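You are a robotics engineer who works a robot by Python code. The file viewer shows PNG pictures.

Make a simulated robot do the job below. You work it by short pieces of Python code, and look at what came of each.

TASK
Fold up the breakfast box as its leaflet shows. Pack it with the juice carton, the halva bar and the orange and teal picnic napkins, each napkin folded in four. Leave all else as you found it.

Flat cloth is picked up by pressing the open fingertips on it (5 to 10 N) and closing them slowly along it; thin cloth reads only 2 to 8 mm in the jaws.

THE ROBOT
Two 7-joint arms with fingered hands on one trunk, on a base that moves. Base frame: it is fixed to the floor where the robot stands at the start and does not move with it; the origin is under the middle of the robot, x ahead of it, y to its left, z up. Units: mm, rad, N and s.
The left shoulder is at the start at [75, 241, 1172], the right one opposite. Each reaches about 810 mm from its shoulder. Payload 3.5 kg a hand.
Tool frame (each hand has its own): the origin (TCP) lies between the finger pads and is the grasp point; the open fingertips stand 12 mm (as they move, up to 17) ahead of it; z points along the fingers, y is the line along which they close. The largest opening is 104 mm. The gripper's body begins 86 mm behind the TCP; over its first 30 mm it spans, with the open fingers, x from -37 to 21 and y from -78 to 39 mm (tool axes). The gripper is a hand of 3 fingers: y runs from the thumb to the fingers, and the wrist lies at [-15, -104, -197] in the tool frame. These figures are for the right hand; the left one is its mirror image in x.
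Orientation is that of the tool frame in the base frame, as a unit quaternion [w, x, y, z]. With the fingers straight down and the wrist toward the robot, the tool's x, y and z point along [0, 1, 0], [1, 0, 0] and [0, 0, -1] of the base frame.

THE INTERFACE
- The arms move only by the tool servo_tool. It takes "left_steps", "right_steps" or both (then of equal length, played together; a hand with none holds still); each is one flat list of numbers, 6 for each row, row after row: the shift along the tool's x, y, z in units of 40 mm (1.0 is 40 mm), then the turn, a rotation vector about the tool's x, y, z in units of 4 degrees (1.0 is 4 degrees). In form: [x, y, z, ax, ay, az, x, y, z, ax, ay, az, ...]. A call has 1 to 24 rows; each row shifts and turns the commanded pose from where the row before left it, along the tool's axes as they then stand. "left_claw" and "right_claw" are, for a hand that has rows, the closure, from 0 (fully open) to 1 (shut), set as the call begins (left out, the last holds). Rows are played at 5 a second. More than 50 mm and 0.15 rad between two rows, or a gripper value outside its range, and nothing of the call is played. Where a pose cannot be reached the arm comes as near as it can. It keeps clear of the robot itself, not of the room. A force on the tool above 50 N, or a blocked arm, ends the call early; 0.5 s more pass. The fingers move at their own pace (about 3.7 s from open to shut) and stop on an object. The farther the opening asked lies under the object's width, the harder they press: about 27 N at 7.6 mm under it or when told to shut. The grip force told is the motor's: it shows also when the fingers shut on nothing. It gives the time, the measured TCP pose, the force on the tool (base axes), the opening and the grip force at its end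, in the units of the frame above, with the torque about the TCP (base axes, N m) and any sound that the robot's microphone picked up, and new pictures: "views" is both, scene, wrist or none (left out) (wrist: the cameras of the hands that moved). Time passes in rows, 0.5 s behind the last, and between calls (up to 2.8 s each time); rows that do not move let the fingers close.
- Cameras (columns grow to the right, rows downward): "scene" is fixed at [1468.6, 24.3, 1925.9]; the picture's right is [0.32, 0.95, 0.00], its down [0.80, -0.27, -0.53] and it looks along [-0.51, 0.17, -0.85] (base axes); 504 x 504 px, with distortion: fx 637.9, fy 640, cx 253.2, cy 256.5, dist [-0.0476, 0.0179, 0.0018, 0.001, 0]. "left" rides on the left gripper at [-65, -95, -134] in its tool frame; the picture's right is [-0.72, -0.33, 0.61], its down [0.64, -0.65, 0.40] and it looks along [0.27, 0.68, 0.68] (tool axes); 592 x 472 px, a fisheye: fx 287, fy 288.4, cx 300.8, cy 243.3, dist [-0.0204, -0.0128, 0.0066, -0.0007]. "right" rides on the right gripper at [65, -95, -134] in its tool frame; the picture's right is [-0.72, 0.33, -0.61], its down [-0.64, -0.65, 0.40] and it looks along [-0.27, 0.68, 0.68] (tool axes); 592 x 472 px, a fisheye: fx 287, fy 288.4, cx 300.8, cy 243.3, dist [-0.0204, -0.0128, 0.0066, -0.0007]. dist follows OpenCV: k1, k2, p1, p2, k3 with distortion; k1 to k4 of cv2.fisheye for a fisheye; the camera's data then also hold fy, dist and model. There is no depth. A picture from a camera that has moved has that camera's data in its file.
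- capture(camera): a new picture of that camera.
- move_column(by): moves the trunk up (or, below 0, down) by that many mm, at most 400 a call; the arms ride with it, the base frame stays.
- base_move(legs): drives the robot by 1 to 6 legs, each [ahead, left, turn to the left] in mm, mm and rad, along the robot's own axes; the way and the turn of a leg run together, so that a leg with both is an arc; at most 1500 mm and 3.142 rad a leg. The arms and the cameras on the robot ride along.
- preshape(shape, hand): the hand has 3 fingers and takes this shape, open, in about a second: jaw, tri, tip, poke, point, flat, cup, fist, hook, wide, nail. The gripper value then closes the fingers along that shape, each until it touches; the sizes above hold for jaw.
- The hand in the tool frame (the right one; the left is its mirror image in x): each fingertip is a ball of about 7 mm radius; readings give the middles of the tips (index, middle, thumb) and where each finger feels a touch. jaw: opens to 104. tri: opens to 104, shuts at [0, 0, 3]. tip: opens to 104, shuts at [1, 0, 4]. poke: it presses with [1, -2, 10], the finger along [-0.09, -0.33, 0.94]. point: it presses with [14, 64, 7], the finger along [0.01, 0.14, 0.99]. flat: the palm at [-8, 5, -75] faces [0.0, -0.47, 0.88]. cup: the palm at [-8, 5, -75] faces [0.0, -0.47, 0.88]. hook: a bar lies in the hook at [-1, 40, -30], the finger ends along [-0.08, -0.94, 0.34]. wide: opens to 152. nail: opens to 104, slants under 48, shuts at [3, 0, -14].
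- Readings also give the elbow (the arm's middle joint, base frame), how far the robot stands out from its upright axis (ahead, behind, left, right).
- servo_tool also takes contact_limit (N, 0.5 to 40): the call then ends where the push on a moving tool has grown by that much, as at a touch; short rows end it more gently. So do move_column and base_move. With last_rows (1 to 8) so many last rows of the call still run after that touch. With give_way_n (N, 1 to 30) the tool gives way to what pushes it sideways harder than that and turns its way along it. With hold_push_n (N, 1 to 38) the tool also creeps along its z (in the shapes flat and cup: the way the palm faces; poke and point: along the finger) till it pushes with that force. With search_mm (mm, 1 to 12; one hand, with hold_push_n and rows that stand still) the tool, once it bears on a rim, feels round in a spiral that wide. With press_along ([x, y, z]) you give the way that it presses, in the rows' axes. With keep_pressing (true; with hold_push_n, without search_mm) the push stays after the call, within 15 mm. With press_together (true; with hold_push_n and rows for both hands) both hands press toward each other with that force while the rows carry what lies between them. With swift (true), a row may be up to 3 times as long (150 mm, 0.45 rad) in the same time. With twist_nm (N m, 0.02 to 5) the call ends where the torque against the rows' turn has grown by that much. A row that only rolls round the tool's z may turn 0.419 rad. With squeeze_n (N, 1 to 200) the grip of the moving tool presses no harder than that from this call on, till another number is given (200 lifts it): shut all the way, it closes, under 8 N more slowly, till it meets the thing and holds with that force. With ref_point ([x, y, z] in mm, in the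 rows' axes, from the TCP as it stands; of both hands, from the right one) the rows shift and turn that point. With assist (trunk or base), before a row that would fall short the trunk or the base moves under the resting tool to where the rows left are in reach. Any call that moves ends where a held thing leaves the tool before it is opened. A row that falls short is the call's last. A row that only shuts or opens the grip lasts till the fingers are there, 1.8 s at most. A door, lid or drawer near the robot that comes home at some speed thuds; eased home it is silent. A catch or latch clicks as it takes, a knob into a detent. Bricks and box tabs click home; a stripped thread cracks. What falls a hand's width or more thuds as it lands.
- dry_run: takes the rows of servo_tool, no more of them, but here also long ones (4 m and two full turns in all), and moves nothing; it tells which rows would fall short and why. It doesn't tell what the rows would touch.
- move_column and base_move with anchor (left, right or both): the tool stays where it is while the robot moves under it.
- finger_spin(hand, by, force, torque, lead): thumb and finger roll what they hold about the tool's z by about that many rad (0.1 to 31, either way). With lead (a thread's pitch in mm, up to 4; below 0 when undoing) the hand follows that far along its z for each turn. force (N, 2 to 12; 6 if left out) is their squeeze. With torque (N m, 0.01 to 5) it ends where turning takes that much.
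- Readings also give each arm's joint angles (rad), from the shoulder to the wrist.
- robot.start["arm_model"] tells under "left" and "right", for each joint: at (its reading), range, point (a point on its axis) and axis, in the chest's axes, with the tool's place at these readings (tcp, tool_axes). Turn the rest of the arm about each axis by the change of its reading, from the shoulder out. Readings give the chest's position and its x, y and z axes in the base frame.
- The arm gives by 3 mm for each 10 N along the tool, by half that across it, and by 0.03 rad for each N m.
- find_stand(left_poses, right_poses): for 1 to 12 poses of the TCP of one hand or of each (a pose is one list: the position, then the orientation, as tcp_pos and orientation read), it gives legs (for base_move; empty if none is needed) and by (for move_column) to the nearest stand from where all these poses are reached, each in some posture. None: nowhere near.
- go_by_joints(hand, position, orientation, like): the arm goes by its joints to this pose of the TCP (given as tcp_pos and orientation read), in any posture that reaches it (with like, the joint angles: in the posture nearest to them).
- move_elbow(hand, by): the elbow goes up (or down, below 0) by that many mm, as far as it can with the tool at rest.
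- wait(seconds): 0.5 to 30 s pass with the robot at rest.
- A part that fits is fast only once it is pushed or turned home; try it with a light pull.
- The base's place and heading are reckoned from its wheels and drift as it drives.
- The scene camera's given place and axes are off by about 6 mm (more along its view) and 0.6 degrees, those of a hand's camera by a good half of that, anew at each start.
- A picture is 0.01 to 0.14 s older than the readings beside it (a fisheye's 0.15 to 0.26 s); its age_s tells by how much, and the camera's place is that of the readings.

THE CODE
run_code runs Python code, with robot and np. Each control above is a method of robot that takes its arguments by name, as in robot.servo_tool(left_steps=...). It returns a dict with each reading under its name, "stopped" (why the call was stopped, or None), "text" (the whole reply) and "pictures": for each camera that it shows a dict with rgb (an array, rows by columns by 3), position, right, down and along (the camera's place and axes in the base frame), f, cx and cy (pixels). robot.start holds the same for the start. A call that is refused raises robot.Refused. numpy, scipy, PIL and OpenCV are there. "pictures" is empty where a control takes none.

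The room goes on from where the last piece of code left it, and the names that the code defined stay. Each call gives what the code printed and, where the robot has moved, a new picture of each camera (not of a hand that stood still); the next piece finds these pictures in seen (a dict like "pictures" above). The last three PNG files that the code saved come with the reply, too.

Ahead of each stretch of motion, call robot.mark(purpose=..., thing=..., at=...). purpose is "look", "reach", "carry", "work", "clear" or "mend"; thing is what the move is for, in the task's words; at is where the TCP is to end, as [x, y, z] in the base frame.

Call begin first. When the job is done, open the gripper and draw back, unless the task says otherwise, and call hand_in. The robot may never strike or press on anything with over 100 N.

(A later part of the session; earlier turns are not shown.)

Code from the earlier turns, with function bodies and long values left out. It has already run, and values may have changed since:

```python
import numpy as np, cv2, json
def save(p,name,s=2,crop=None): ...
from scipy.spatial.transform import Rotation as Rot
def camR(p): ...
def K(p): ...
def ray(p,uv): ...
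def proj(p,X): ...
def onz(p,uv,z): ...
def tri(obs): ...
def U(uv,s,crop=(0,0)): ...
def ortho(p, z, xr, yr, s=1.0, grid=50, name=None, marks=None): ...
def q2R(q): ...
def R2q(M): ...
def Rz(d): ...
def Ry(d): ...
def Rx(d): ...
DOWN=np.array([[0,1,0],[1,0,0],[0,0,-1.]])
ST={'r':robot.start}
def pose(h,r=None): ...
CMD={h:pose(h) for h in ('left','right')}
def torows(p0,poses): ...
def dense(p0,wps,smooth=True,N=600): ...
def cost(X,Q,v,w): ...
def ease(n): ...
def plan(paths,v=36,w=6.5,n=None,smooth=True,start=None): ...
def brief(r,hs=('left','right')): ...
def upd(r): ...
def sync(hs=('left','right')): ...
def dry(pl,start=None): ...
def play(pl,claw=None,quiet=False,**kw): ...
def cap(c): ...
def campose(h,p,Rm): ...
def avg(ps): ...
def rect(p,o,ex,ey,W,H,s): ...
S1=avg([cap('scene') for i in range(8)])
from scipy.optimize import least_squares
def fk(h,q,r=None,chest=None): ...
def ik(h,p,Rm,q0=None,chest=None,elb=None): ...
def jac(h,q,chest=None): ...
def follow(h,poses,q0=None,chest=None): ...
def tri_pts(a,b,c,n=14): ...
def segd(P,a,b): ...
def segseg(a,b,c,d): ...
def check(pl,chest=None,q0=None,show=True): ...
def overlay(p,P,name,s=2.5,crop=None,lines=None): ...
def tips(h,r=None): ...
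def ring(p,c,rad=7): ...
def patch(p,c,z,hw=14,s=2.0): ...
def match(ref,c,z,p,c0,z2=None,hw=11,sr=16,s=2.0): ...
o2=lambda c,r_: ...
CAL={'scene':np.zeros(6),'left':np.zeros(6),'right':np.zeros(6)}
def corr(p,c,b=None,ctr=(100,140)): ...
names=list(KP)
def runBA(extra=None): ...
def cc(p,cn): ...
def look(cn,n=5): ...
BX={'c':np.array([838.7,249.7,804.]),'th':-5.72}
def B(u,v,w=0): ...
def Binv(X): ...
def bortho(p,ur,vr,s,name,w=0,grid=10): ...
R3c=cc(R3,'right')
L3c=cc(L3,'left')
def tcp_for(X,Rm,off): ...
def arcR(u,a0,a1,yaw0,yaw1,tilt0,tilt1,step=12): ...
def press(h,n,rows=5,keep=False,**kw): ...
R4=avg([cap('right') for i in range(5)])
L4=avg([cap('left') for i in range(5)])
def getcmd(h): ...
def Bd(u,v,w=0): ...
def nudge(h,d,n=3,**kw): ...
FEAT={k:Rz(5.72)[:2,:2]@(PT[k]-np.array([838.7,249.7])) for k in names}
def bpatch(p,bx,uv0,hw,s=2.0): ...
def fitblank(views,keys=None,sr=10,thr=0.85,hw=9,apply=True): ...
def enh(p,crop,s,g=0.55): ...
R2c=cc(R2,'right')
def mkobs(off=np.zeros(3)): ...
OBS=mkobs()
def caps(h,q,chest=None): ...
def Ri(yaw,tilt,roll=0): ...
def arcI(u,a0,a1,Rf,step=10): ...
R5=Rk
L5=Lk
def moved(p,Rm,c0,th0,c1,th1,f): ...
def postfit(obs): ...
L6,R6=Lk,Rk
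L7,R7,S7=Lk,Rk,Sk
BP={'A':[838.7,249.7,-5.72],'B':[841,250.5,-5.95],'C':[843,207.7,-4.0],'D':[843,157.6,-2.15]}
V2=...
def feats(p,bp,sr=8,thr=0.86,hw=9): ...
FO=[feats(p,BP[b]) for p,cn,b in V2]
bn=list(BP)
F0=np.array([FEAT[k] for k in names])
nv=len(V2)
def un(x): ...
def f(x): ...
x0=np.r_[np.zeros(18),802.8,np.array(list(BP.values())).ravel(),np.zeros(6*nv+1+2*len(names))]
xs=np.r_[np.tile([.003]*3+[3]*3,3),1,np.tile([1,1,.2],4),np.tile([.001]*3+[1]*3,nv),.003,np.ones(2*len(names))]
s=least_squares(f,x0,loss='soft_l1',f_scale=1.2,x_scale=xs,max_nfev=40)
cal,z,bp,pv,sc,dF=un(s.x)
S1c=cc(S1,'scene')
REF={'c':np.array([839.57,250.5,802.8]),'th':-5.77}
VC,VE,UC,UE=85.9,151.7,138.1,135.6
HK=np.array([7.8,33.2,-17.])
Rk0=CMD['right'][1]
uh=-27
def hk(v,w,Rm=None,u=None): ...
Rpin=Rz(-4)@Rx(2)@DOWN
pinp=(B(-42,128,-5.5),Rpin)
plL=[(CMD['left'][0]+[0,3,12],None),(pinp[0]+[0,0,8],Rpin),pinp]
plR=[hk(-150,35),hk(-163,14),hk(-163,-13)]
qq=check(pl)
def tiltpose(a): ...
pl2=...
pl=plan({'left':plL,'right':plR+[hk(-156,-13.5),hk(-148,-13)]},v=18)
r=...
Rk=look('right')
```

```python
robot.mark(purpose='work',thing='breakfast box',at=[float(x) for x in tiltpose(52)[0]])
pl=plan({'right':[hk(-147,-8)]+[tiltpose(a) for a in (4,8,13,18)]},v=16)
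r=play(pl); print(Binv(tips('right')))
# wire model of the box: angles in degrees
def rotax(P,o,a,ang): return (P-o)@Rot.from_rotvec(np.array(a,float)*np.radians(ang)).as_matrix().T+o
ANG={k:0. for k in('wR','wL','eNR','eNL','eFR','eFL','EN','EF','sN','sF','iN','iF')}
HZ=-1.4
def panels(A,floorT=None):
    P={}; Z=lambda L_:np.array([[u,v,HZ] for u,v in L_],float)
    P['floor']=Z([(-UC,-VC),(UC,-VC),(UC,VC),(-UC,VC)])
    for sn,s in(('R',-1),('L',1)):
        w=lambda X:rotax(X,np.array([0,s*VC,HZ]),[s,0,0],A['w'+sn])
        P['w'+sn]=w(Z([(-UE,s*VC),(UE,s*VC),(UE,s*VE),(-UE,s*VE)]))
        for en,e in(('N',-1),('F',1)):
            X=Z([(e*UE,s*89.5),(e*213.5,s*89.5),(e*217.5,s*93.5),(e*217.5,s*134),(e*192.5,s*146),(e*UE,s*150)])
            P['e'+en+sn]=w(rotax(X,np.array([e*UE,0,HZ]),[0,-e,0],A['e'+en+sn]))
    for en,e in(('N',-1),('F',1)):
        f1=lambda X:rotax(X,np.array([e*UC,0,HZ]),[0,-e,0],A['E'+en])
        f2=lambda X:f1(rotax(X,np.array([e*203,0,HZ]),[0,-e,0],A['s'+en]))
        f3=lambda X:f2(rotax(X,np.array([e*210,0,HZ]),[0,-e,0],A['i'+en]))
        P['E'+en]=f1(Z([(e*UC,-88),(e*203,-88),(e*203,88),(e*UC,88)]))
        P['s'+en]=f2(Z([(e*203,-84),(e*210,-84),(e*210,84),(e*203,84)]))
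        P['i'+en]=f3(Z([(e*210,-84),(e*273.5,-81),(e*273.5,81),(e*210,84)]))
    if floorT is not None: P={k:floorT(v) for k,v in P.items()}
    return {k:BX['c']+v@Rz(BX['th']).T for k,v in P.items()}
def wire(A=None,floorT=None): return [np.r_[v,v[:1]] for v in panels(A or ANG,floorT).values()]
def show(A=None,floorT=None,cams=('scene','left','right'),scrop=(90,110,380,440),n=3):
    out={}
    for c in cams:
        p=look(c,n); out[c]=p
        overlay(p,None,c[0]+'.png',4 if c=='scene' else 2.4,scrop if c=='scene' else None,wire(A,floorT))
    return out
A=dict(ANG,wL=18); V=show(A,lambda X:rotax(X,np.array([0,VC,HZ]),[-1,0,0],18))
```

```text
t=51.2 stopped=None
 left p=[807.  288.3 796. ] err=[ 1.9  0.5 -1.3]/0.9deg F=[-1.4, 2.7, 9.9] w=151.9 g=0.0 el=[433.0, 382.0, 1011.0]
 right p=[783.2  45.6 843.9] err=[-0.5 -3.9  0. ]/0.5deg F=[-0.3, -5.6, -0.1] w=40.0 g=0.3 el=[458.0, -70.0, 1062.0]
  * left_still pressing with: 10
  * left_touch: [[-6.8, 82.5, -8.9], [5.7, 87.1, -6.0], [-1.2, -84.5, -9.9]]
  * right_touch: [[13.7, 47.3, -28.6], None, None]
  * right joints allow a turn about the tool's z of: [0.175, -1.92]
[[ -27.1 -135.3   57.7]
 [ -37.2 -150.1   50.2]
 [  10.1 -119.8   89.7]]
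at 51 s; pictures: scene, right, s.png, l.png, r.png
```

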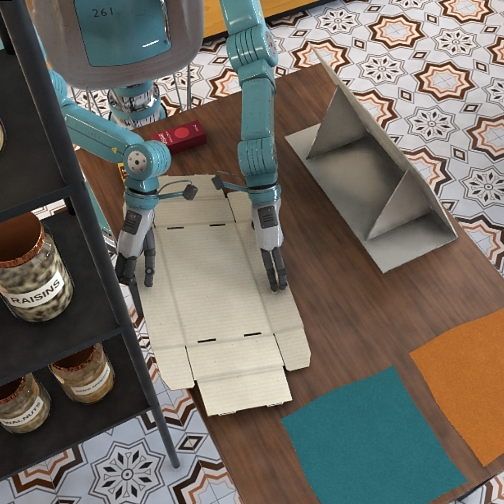

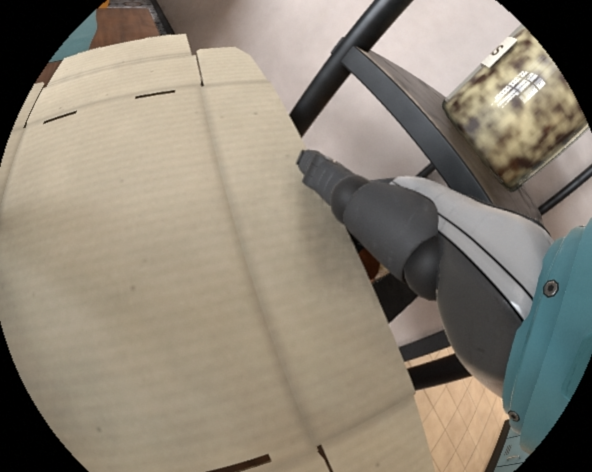

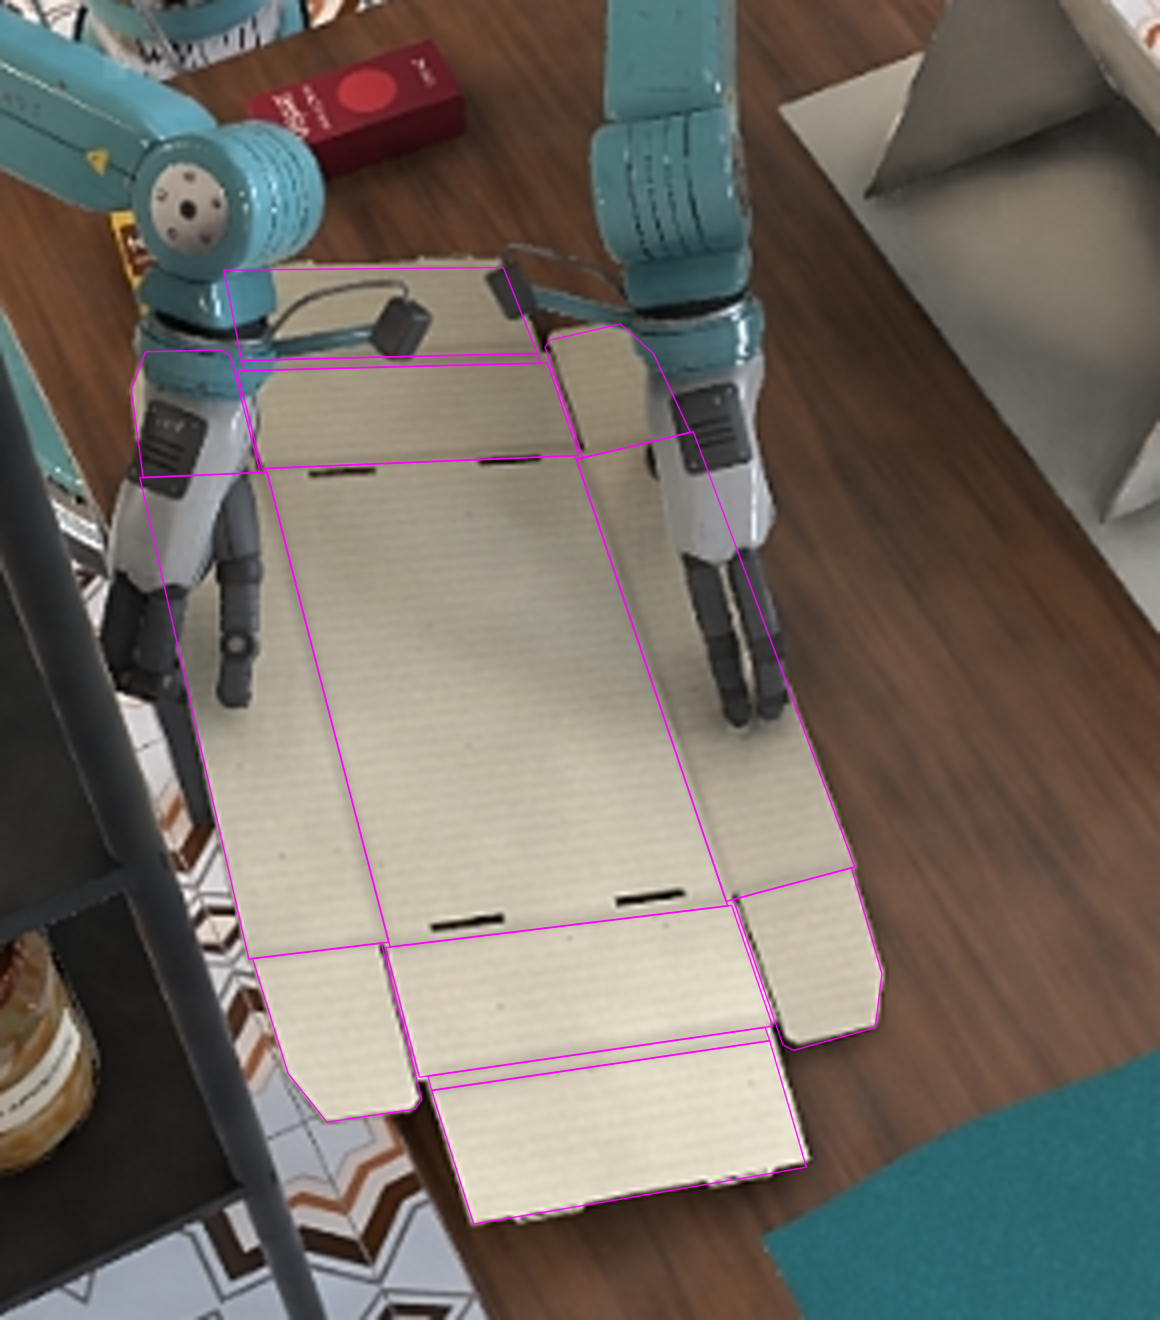

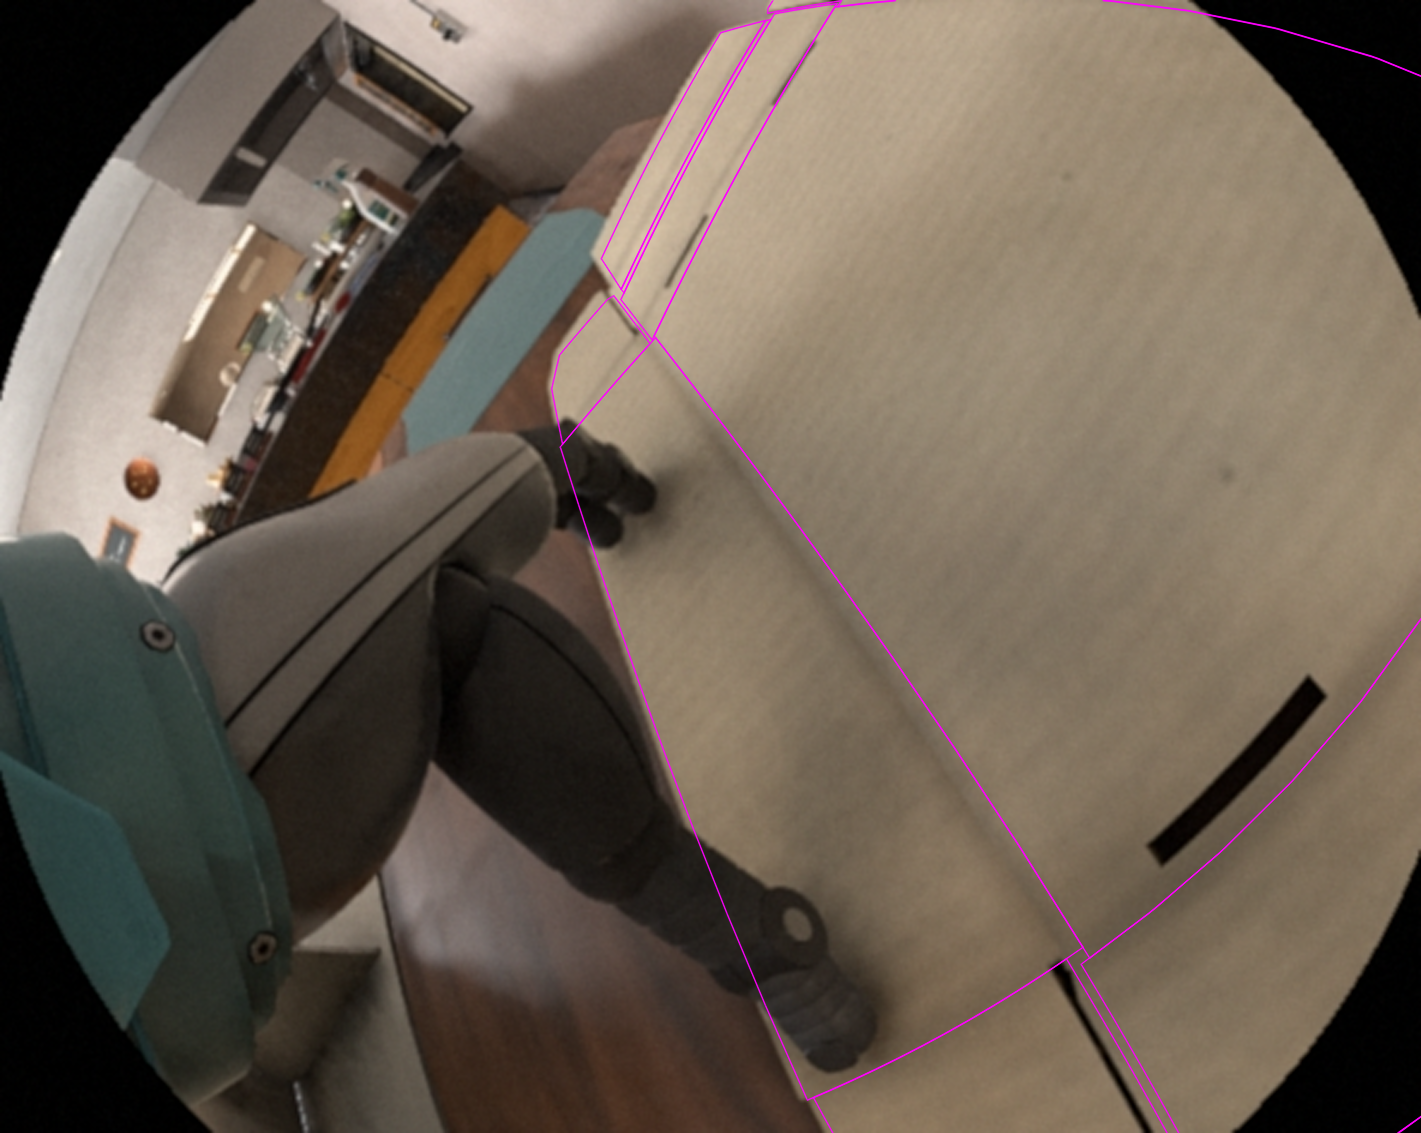

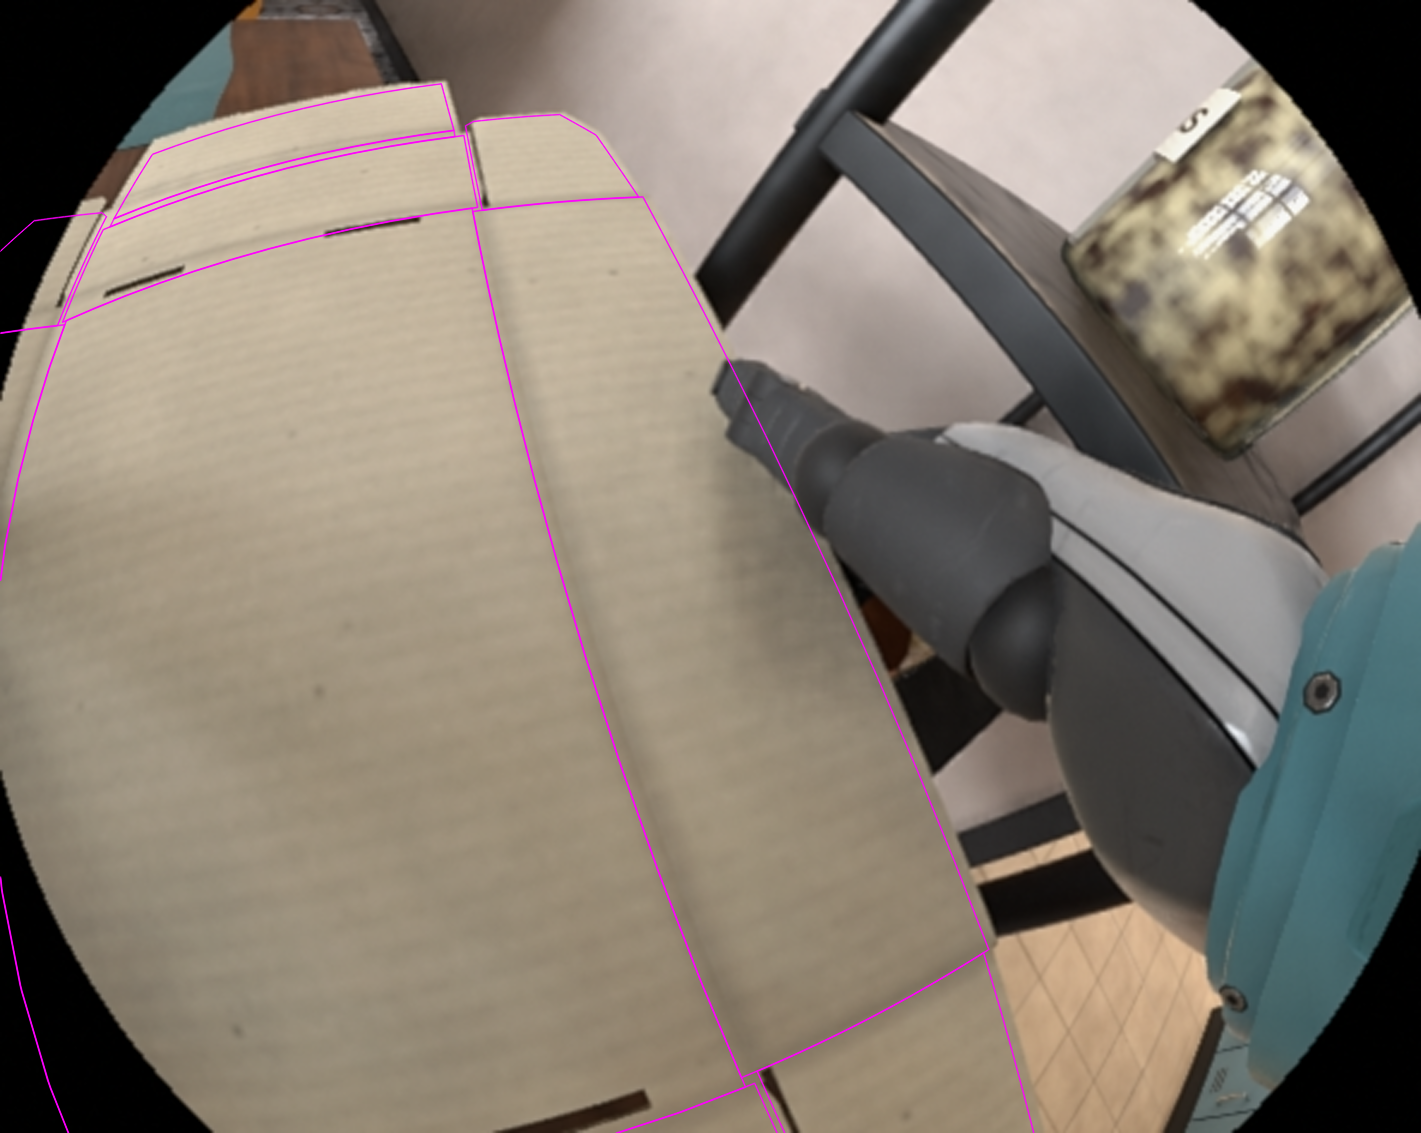

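```python
r=press('left',22,rows=4,keep=True)
def tiltpose(a):
    c,s=np.cos(np.radians(a)),np.sin(np.radians(a)); rr=np.interp(a,[0,3,8,18,24,50],[232,231,228,225,227,225]); n=9.5
    return hk(VC-rr*c-n*s,-1.5+rr*s-n*c)
pl=plan({'right':[tiltpose(a) for a in (24,31,38,45)]},v=18)
r=play(pl); print(Binv(tips('right')))
A=dict(ANG,wL=45); V=show(A,lambda X:rotax(X,np.array([0,VC,HZ]),[-1,0,0],45))
```

```text
t=52.4 stopped=None
 left p=[807.4 287.9 793.8] err=[ 2.3  0.1 -3.5]/1.2deg F=[-6.3, 3.2, 22.2] w=151.6 g=0.1 el=[434.0, 380.0, 1013.0]
 right p=[782.4  46.3 844.6] err=[-1.3 -3.2  0.7]/0.4deg F=[1.3, -4.4, -0.4] w=39.7 g=0.0 el=[458.0, -69.0, 1062.0]
  * left_mean force: [-4.64, 2.93, 18.28]
  * left_still pressing with: 22
  * left_touch: [None, [6.7, 87.5, -6.3], [0.6, -84.1, -11.2]]
  * right_mean force: [0.76, -5.22, -0.65]
  * right_touch: [[14.2, 45.7, -27.0], None, None]
  * left joints allow a turn about the tool's z of: [0.524, -0.524]
t=54.5 stopped=None
 left p=[807.6 288.  794.2] err=[ 2.5  0.2 -3.1]/1.4deg F=[-6.7, 3.7, 21.7] w=151.3 g=0.0 el=[433.0, 380.0, 1011.0]
 right p=[783.5 100.1 936.9] err=[-2.2 -0.1  0.9]/0.4deg F=[0.5, -1.9, -0.9] w=40.0 g=0.1 el=[471.0, -34.0, 1135.0]
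  * left_still pressing with: 22
  * left_touch: [None, [7.3, 86.8, -6.3], [-0.1, -83.7, -11.2]]
  * right_touch: [[11.7, 30.1, -20.3], None, None]
  * right joints allow a turn about the tool's z of: [0.175, -2.094]
[[-28.7 -79.8 150.5]
 [-38.6 -95.4 143.2]
 [  8.3 -64.6 182.7]]
at 54 s; pictures: scene, right, s.png, l.png, r.png
```

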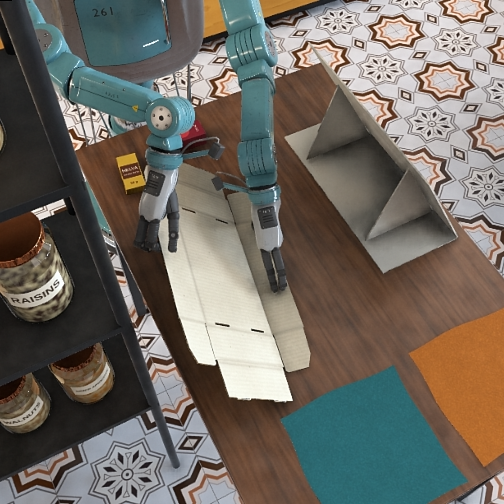

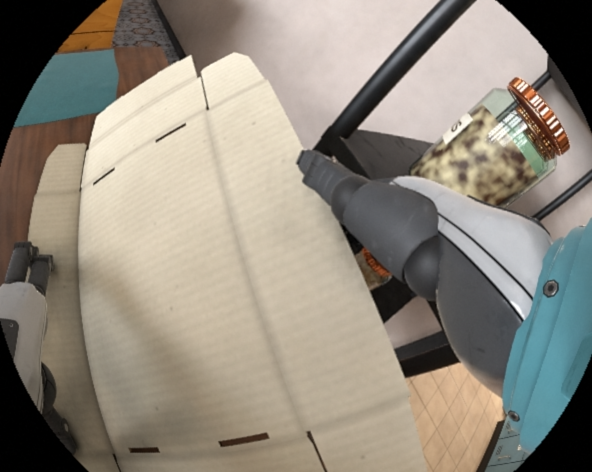

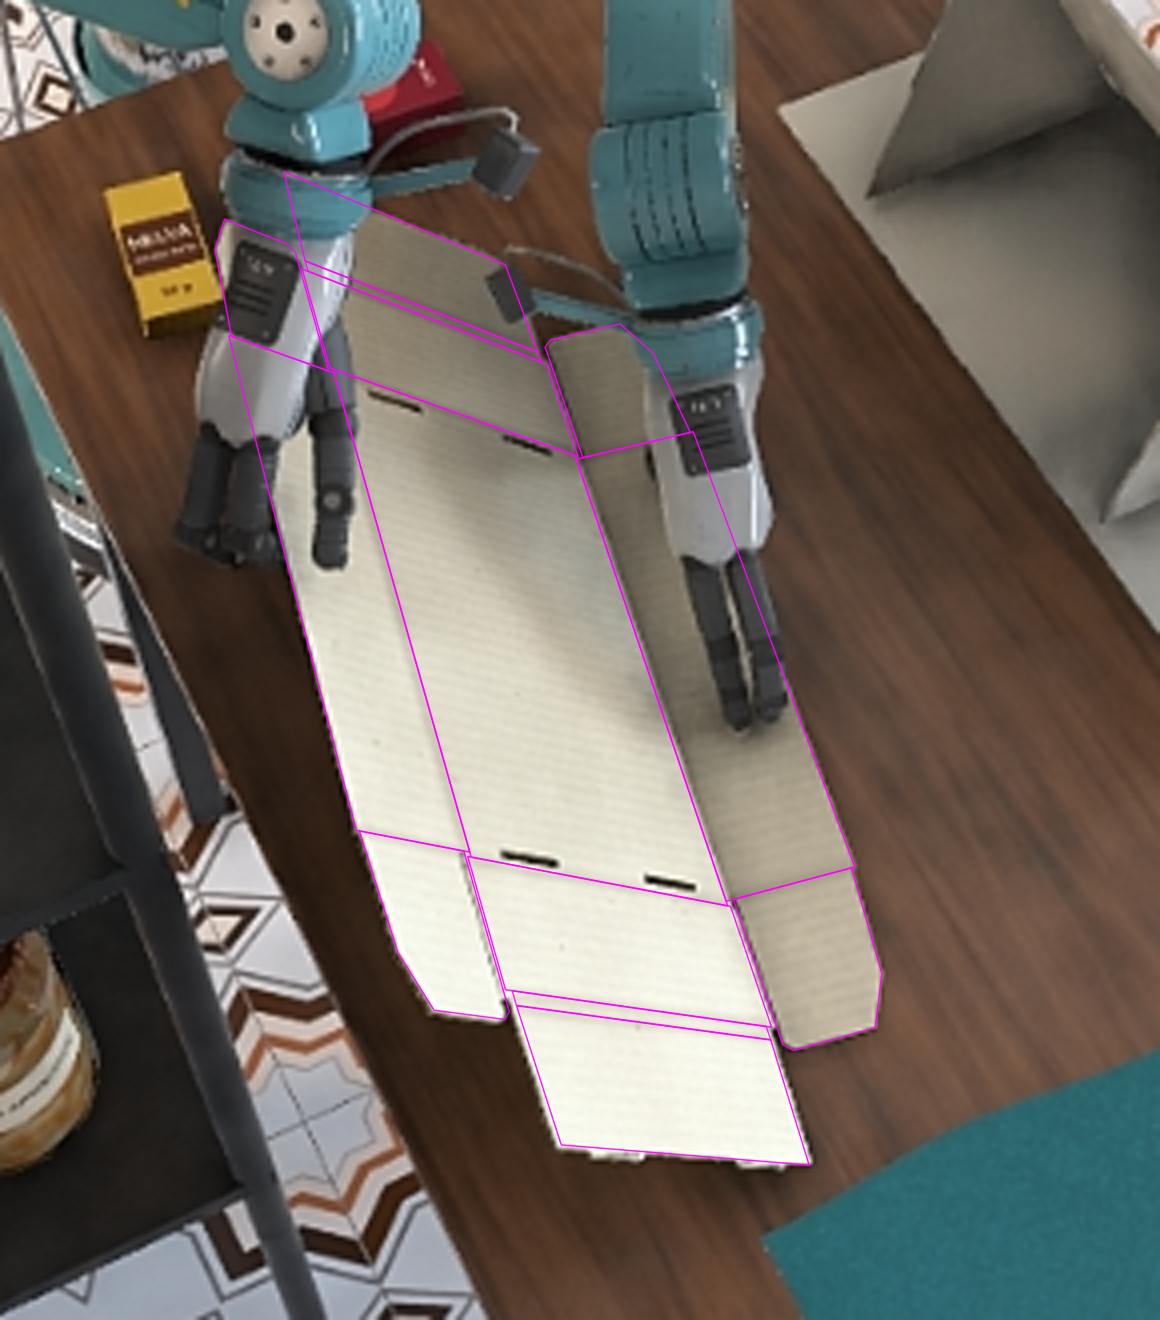

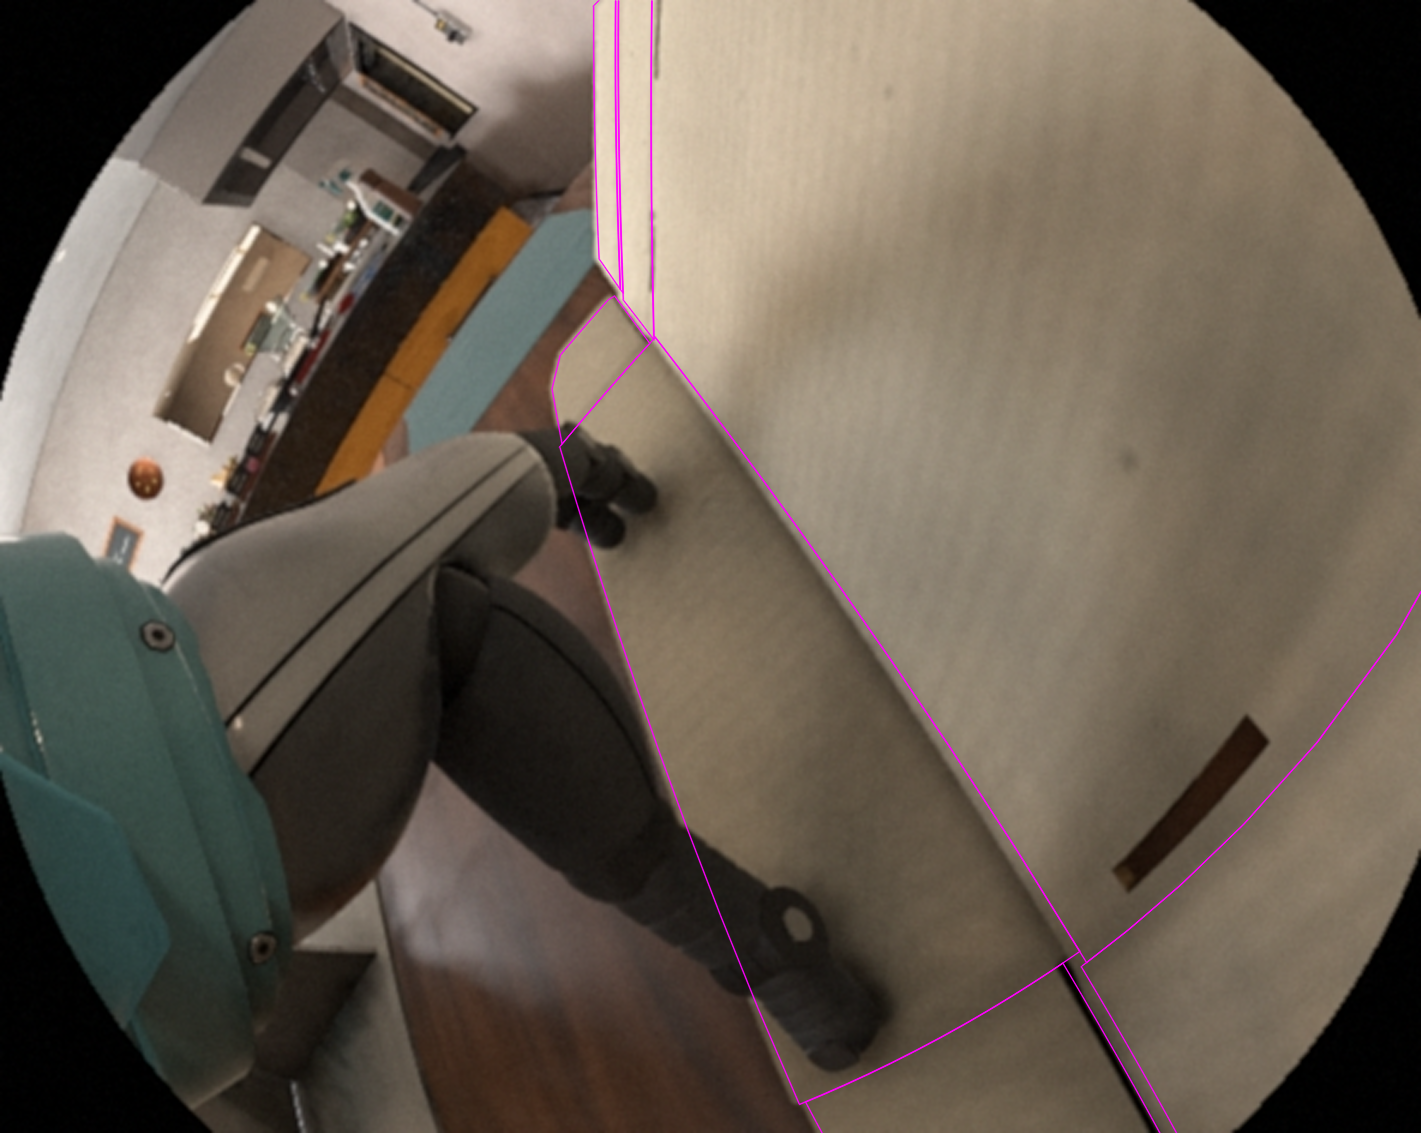

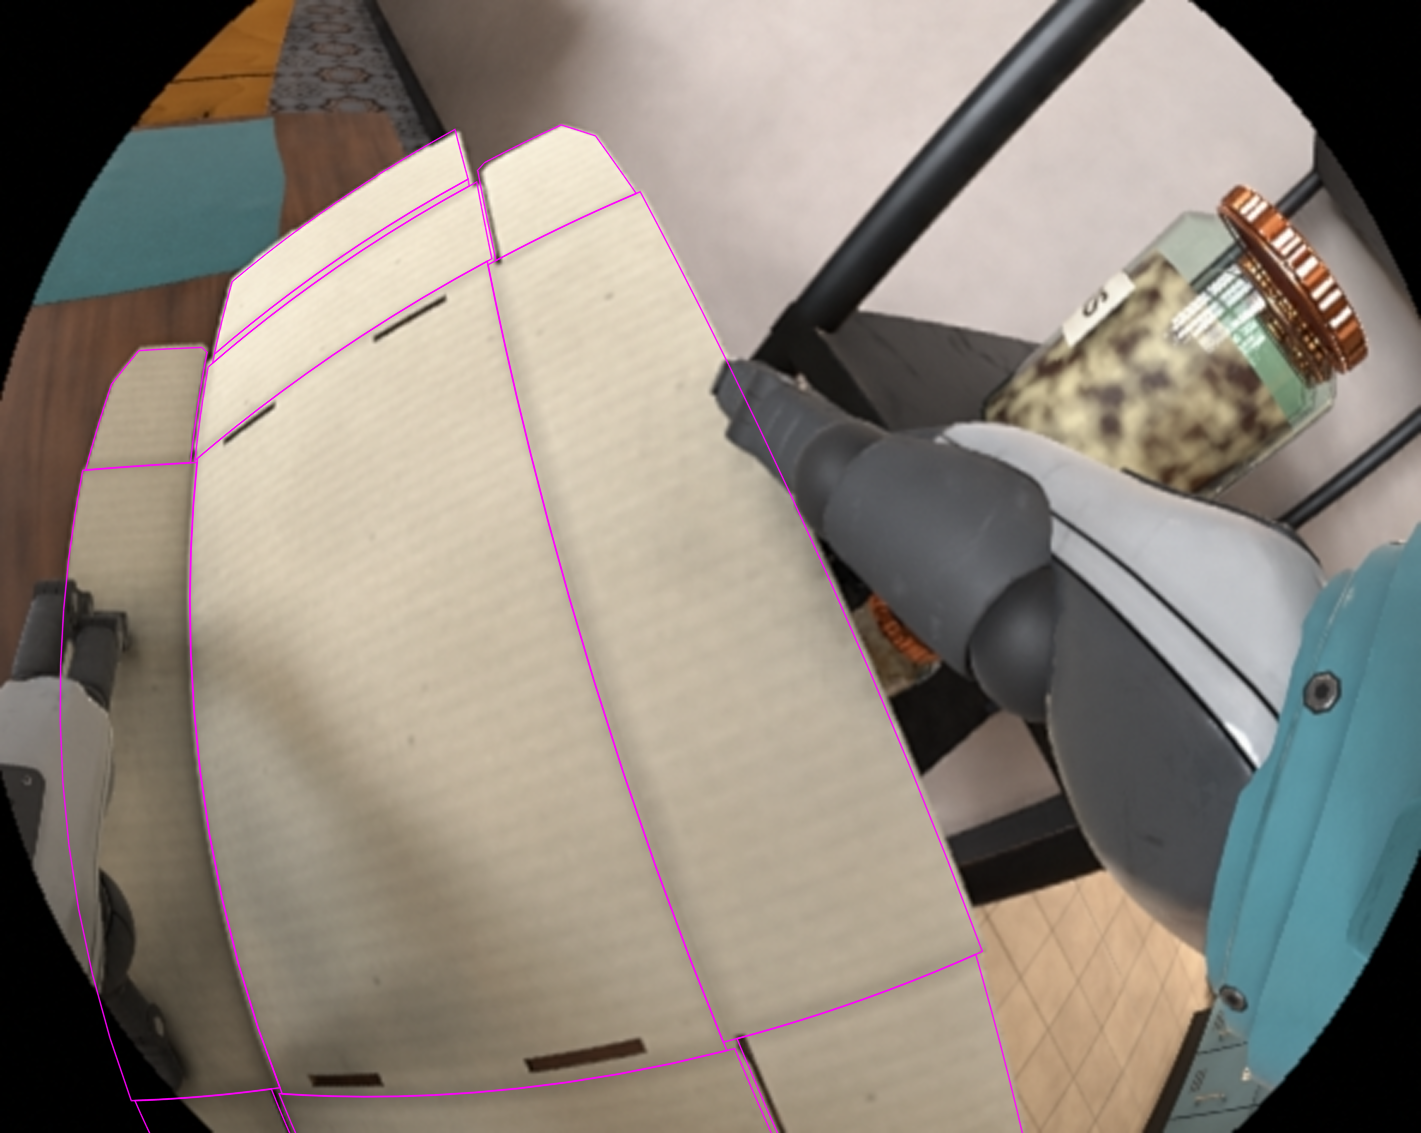

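```python
def tiltpose(a):
    c,s=np.cos(np.radians(a)),np.sin(np.radians(a)); rr=np.interp(a,[0,3,8,18,24,45,62],[232,231,229,228,227,225.5,223.5]); n=9.5
    return hk(VC-rr*c-n*s,-1.5+rr*s-n*c)
pl=plan({'right':[tiltpose(a) for a in (51,57,62)]},v=18)
getcmd('left'); qq=check(pl)
robot.mark(purpose='work',thing='breakfast box',at=[float(x) for x in tiltpose(62)[0]])
r=play(pl)
A=dict(ANG,wL=62); V=show(A,lambda X:rotax(X,np.array([0,VC,HZ]),[-1,0,0],62),cams=('scene','right'))
```

```text
right n 5 maxerr 5.4 {'stand': (245, 'cam', 4), 'shelf': (92, 'fing', 0), 'table': (249, 'wr', 0)} elbow [ 447.6   34.9 1170. ] q [1.71, -0.36, -1.57, 0.35, 0.91, -1.41, 1.65] margin 0.04
 arms apart (73, 'cam', 'th', 4)
t=55.8 stopped=None
 left p=[807.6 287.9 793.7] err=[ 3.1 -0.7 13.5]/1.2deg F=[-5.6, 2.8, 21.7] w=151.6 g=0.1 el=[434.0, 380.0, 1012.0]
 right p=[784.3 141.1 970.9] err=[ -3.4 -11.9  -5.4]/0.4deg F=[0.9, -1.3, -1.4] w=40.0 g=0.2 el=[442.0, 49.0, 1167.0]
  * left_still pressing with: 22
  * left_touch: [None, [6.5, 87.3, -6.9], [0.3, -84.1, -11.4]]
  * right_touch: [[12.5, 30.2, -18.8], None, None]
  * right hand out of reach, approached as far as the arm can: row 4 (row 4: joint 2 at its end (1 is at the shoulder); short by 4.0 mm and 0.0 rad)
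  * right joints allow a turn about the tool's z of: [0.0, 0.0]
at 56 s; pictures: scene, right, s.png, r.png
```

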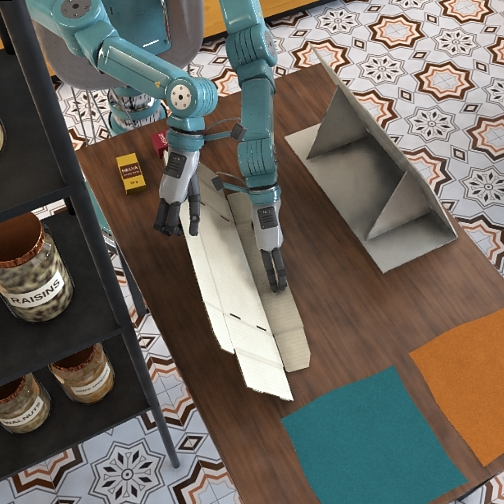

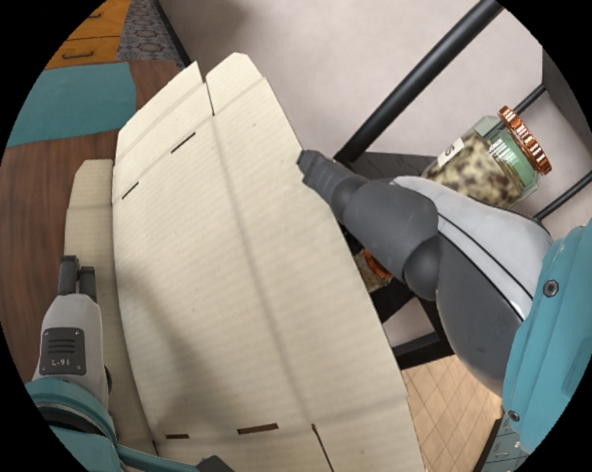

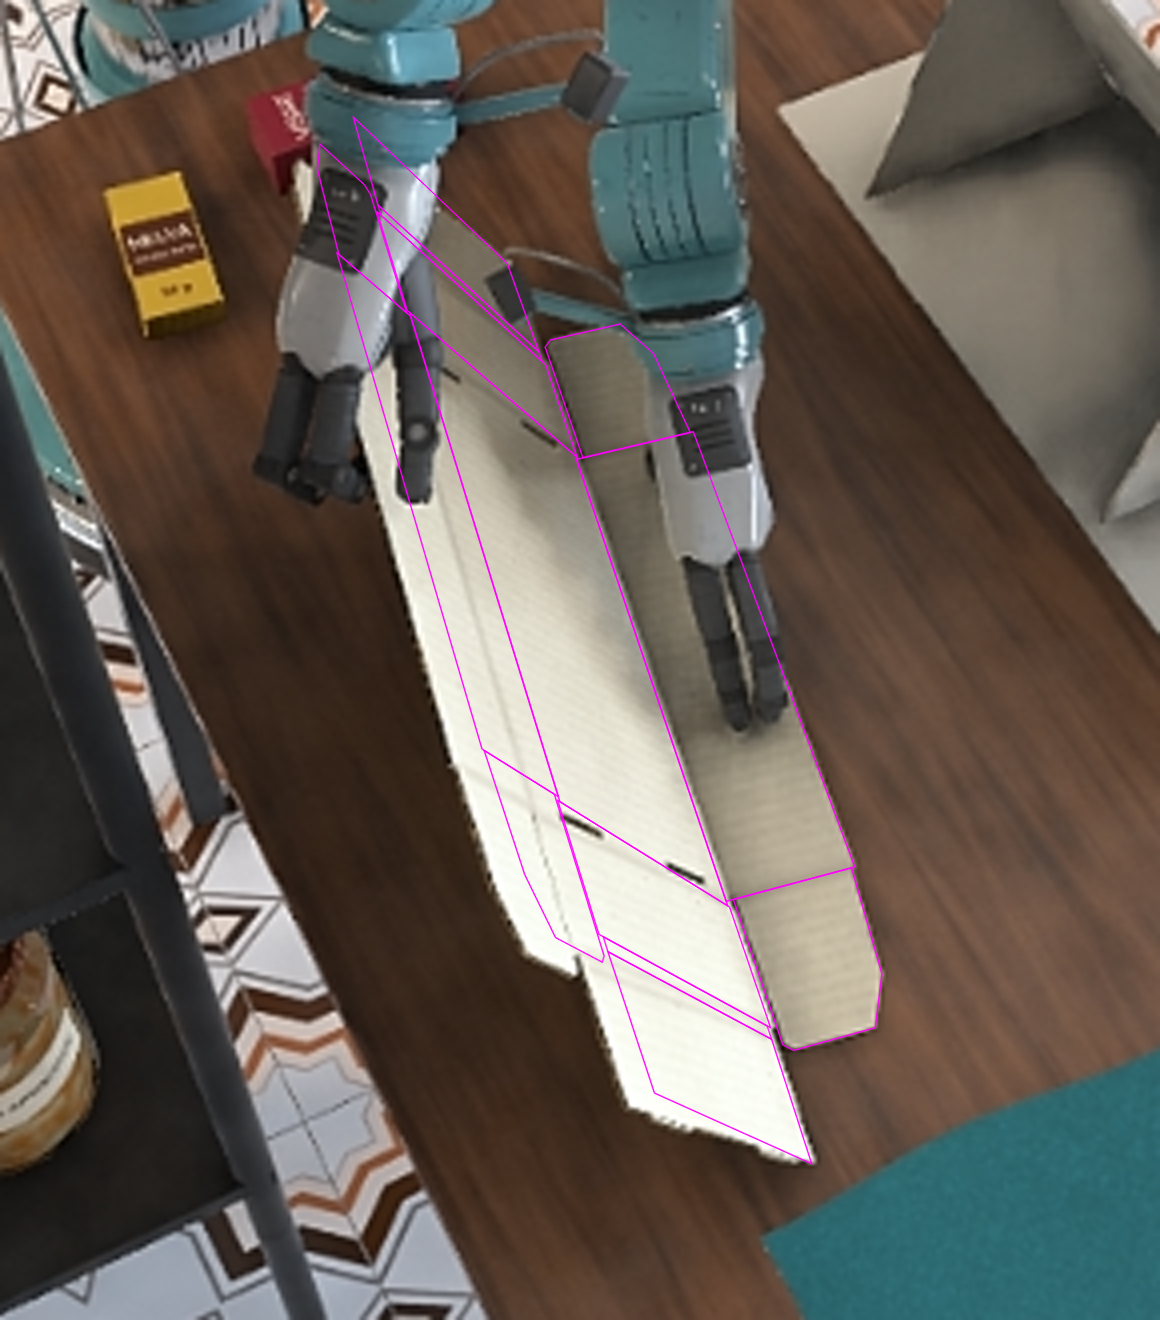

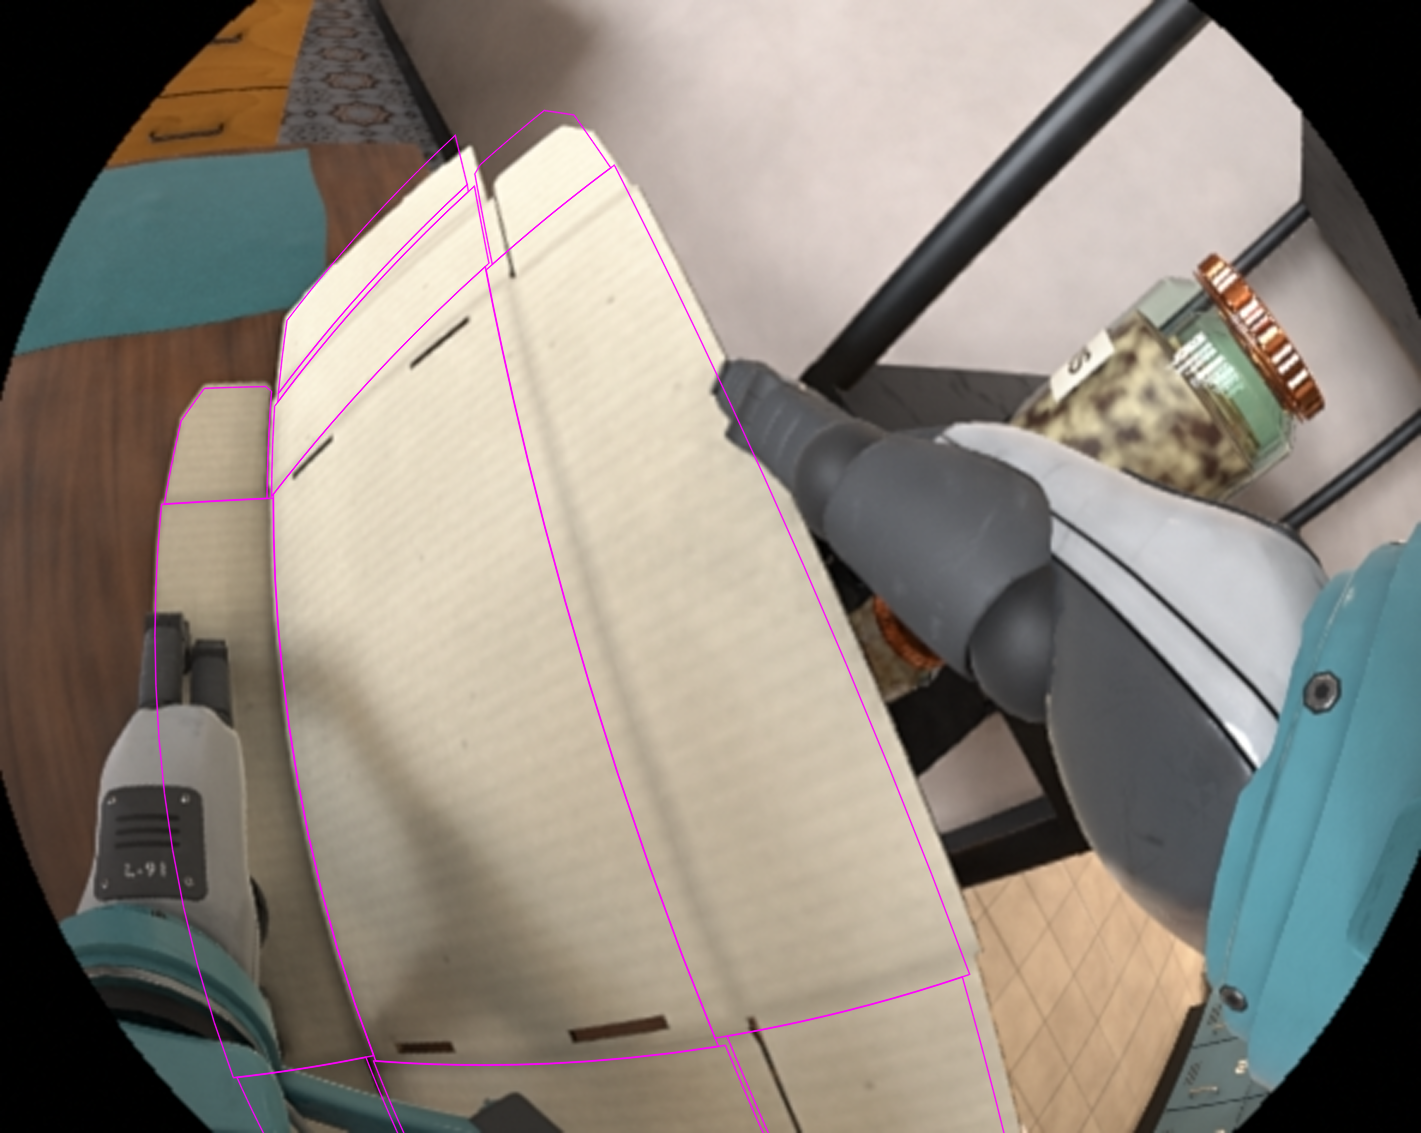

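```python
def cmdprobe(h,target):
    ft=np.array(ST['r'][h+'_fingertips']); est=[]
    for d in (0,.33,.67):
        t=robot.dry_run(**{h+'_steps':torows(CMD[h],[(target[0]+d,target[1])])})
        T=np.array(t[h+' fingertips at the last pose, as now bent (base frame)']); est.append((T-ft@target[1].T).mean(0)-d-target[0])
    return np.mean(est,0)
off=cmdprobe('right',tiltpose(45)); print(off); CMD['right']=(CMD['right'][0]+off,CMD['right'][1])
getcmd('left'); pL=CMD['left'][0]
pl=plan({'left':[(np.r_[pL[:2],812],None),(B(-60,130,62),Rz(-10)@DOWN)],'right':[tiltpose(54),tiltpose(46)]},v=20)
check(pl)
robot.mark(purpose='work',thing='breakfast box',at=[float(x) for x in tiltpose(46)[0]])
r=play(pl); print(Binv(tips('right')))
A=dict(ANG,wL=46); V=show(A,lambda X:rotax(X,np.array([0,VC,HZ]),[-1,0,0],46))
```

```text
[ -1.5 -11.7  -6.2]
left n 7 maxerr 0.0 {'stand': (52, 'fore', 6), 'shelf': (253, 'cam', 1), 'table': (96, 'wr', 0)} elbow [ 426.9  411.6 1007.9] q [1.06, 0.14, -0.5, 1.08, 0.36, -1.22, 0.21] margin 0.43
right n 7 maxerr 0.8 {'stand': (252, 'cam', 0), 'shelf': (87, 'fing', 6), 'table': (245, 'wr', 6)} elbow [ 467.3  -24.2 1140.9] q [1.6, -0.15, -1.45, 0.64, 0.73, -1.48, 1.7] margin 0.00
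 arms apart (56, 'fore', 'cam', 4)
t=57.5 stopped=None
 left p=[787.4 290.8 865.1] err=[0.2 0.3 0.3]/0.2deg F=[0.0, -0.1, 0.2] w=151.9 g=0.0 el=[428.0, 413.0, 1005.0]
 right p=[786.  103.9 938.4] err=[ 0.2  1.  -0.5]/0.3deg F=[0.2, 0.0, -0.4] w=39.7 g=0.1 el=[472.0, -30.0, 1144.0]
  * left joints allow a turn about the tool's z of: [0.873, -1.047]
  * right joints allow a turn about the tool's z of: [0.0, -2.094]
[[-26.7 -76.5 153.1]
 [-36.3 -91.5 144.7]
 [ 10.7 -60.7 184.1]]
at 58 s; pictures: scene, right, left, s.png, l.png, r.png
```

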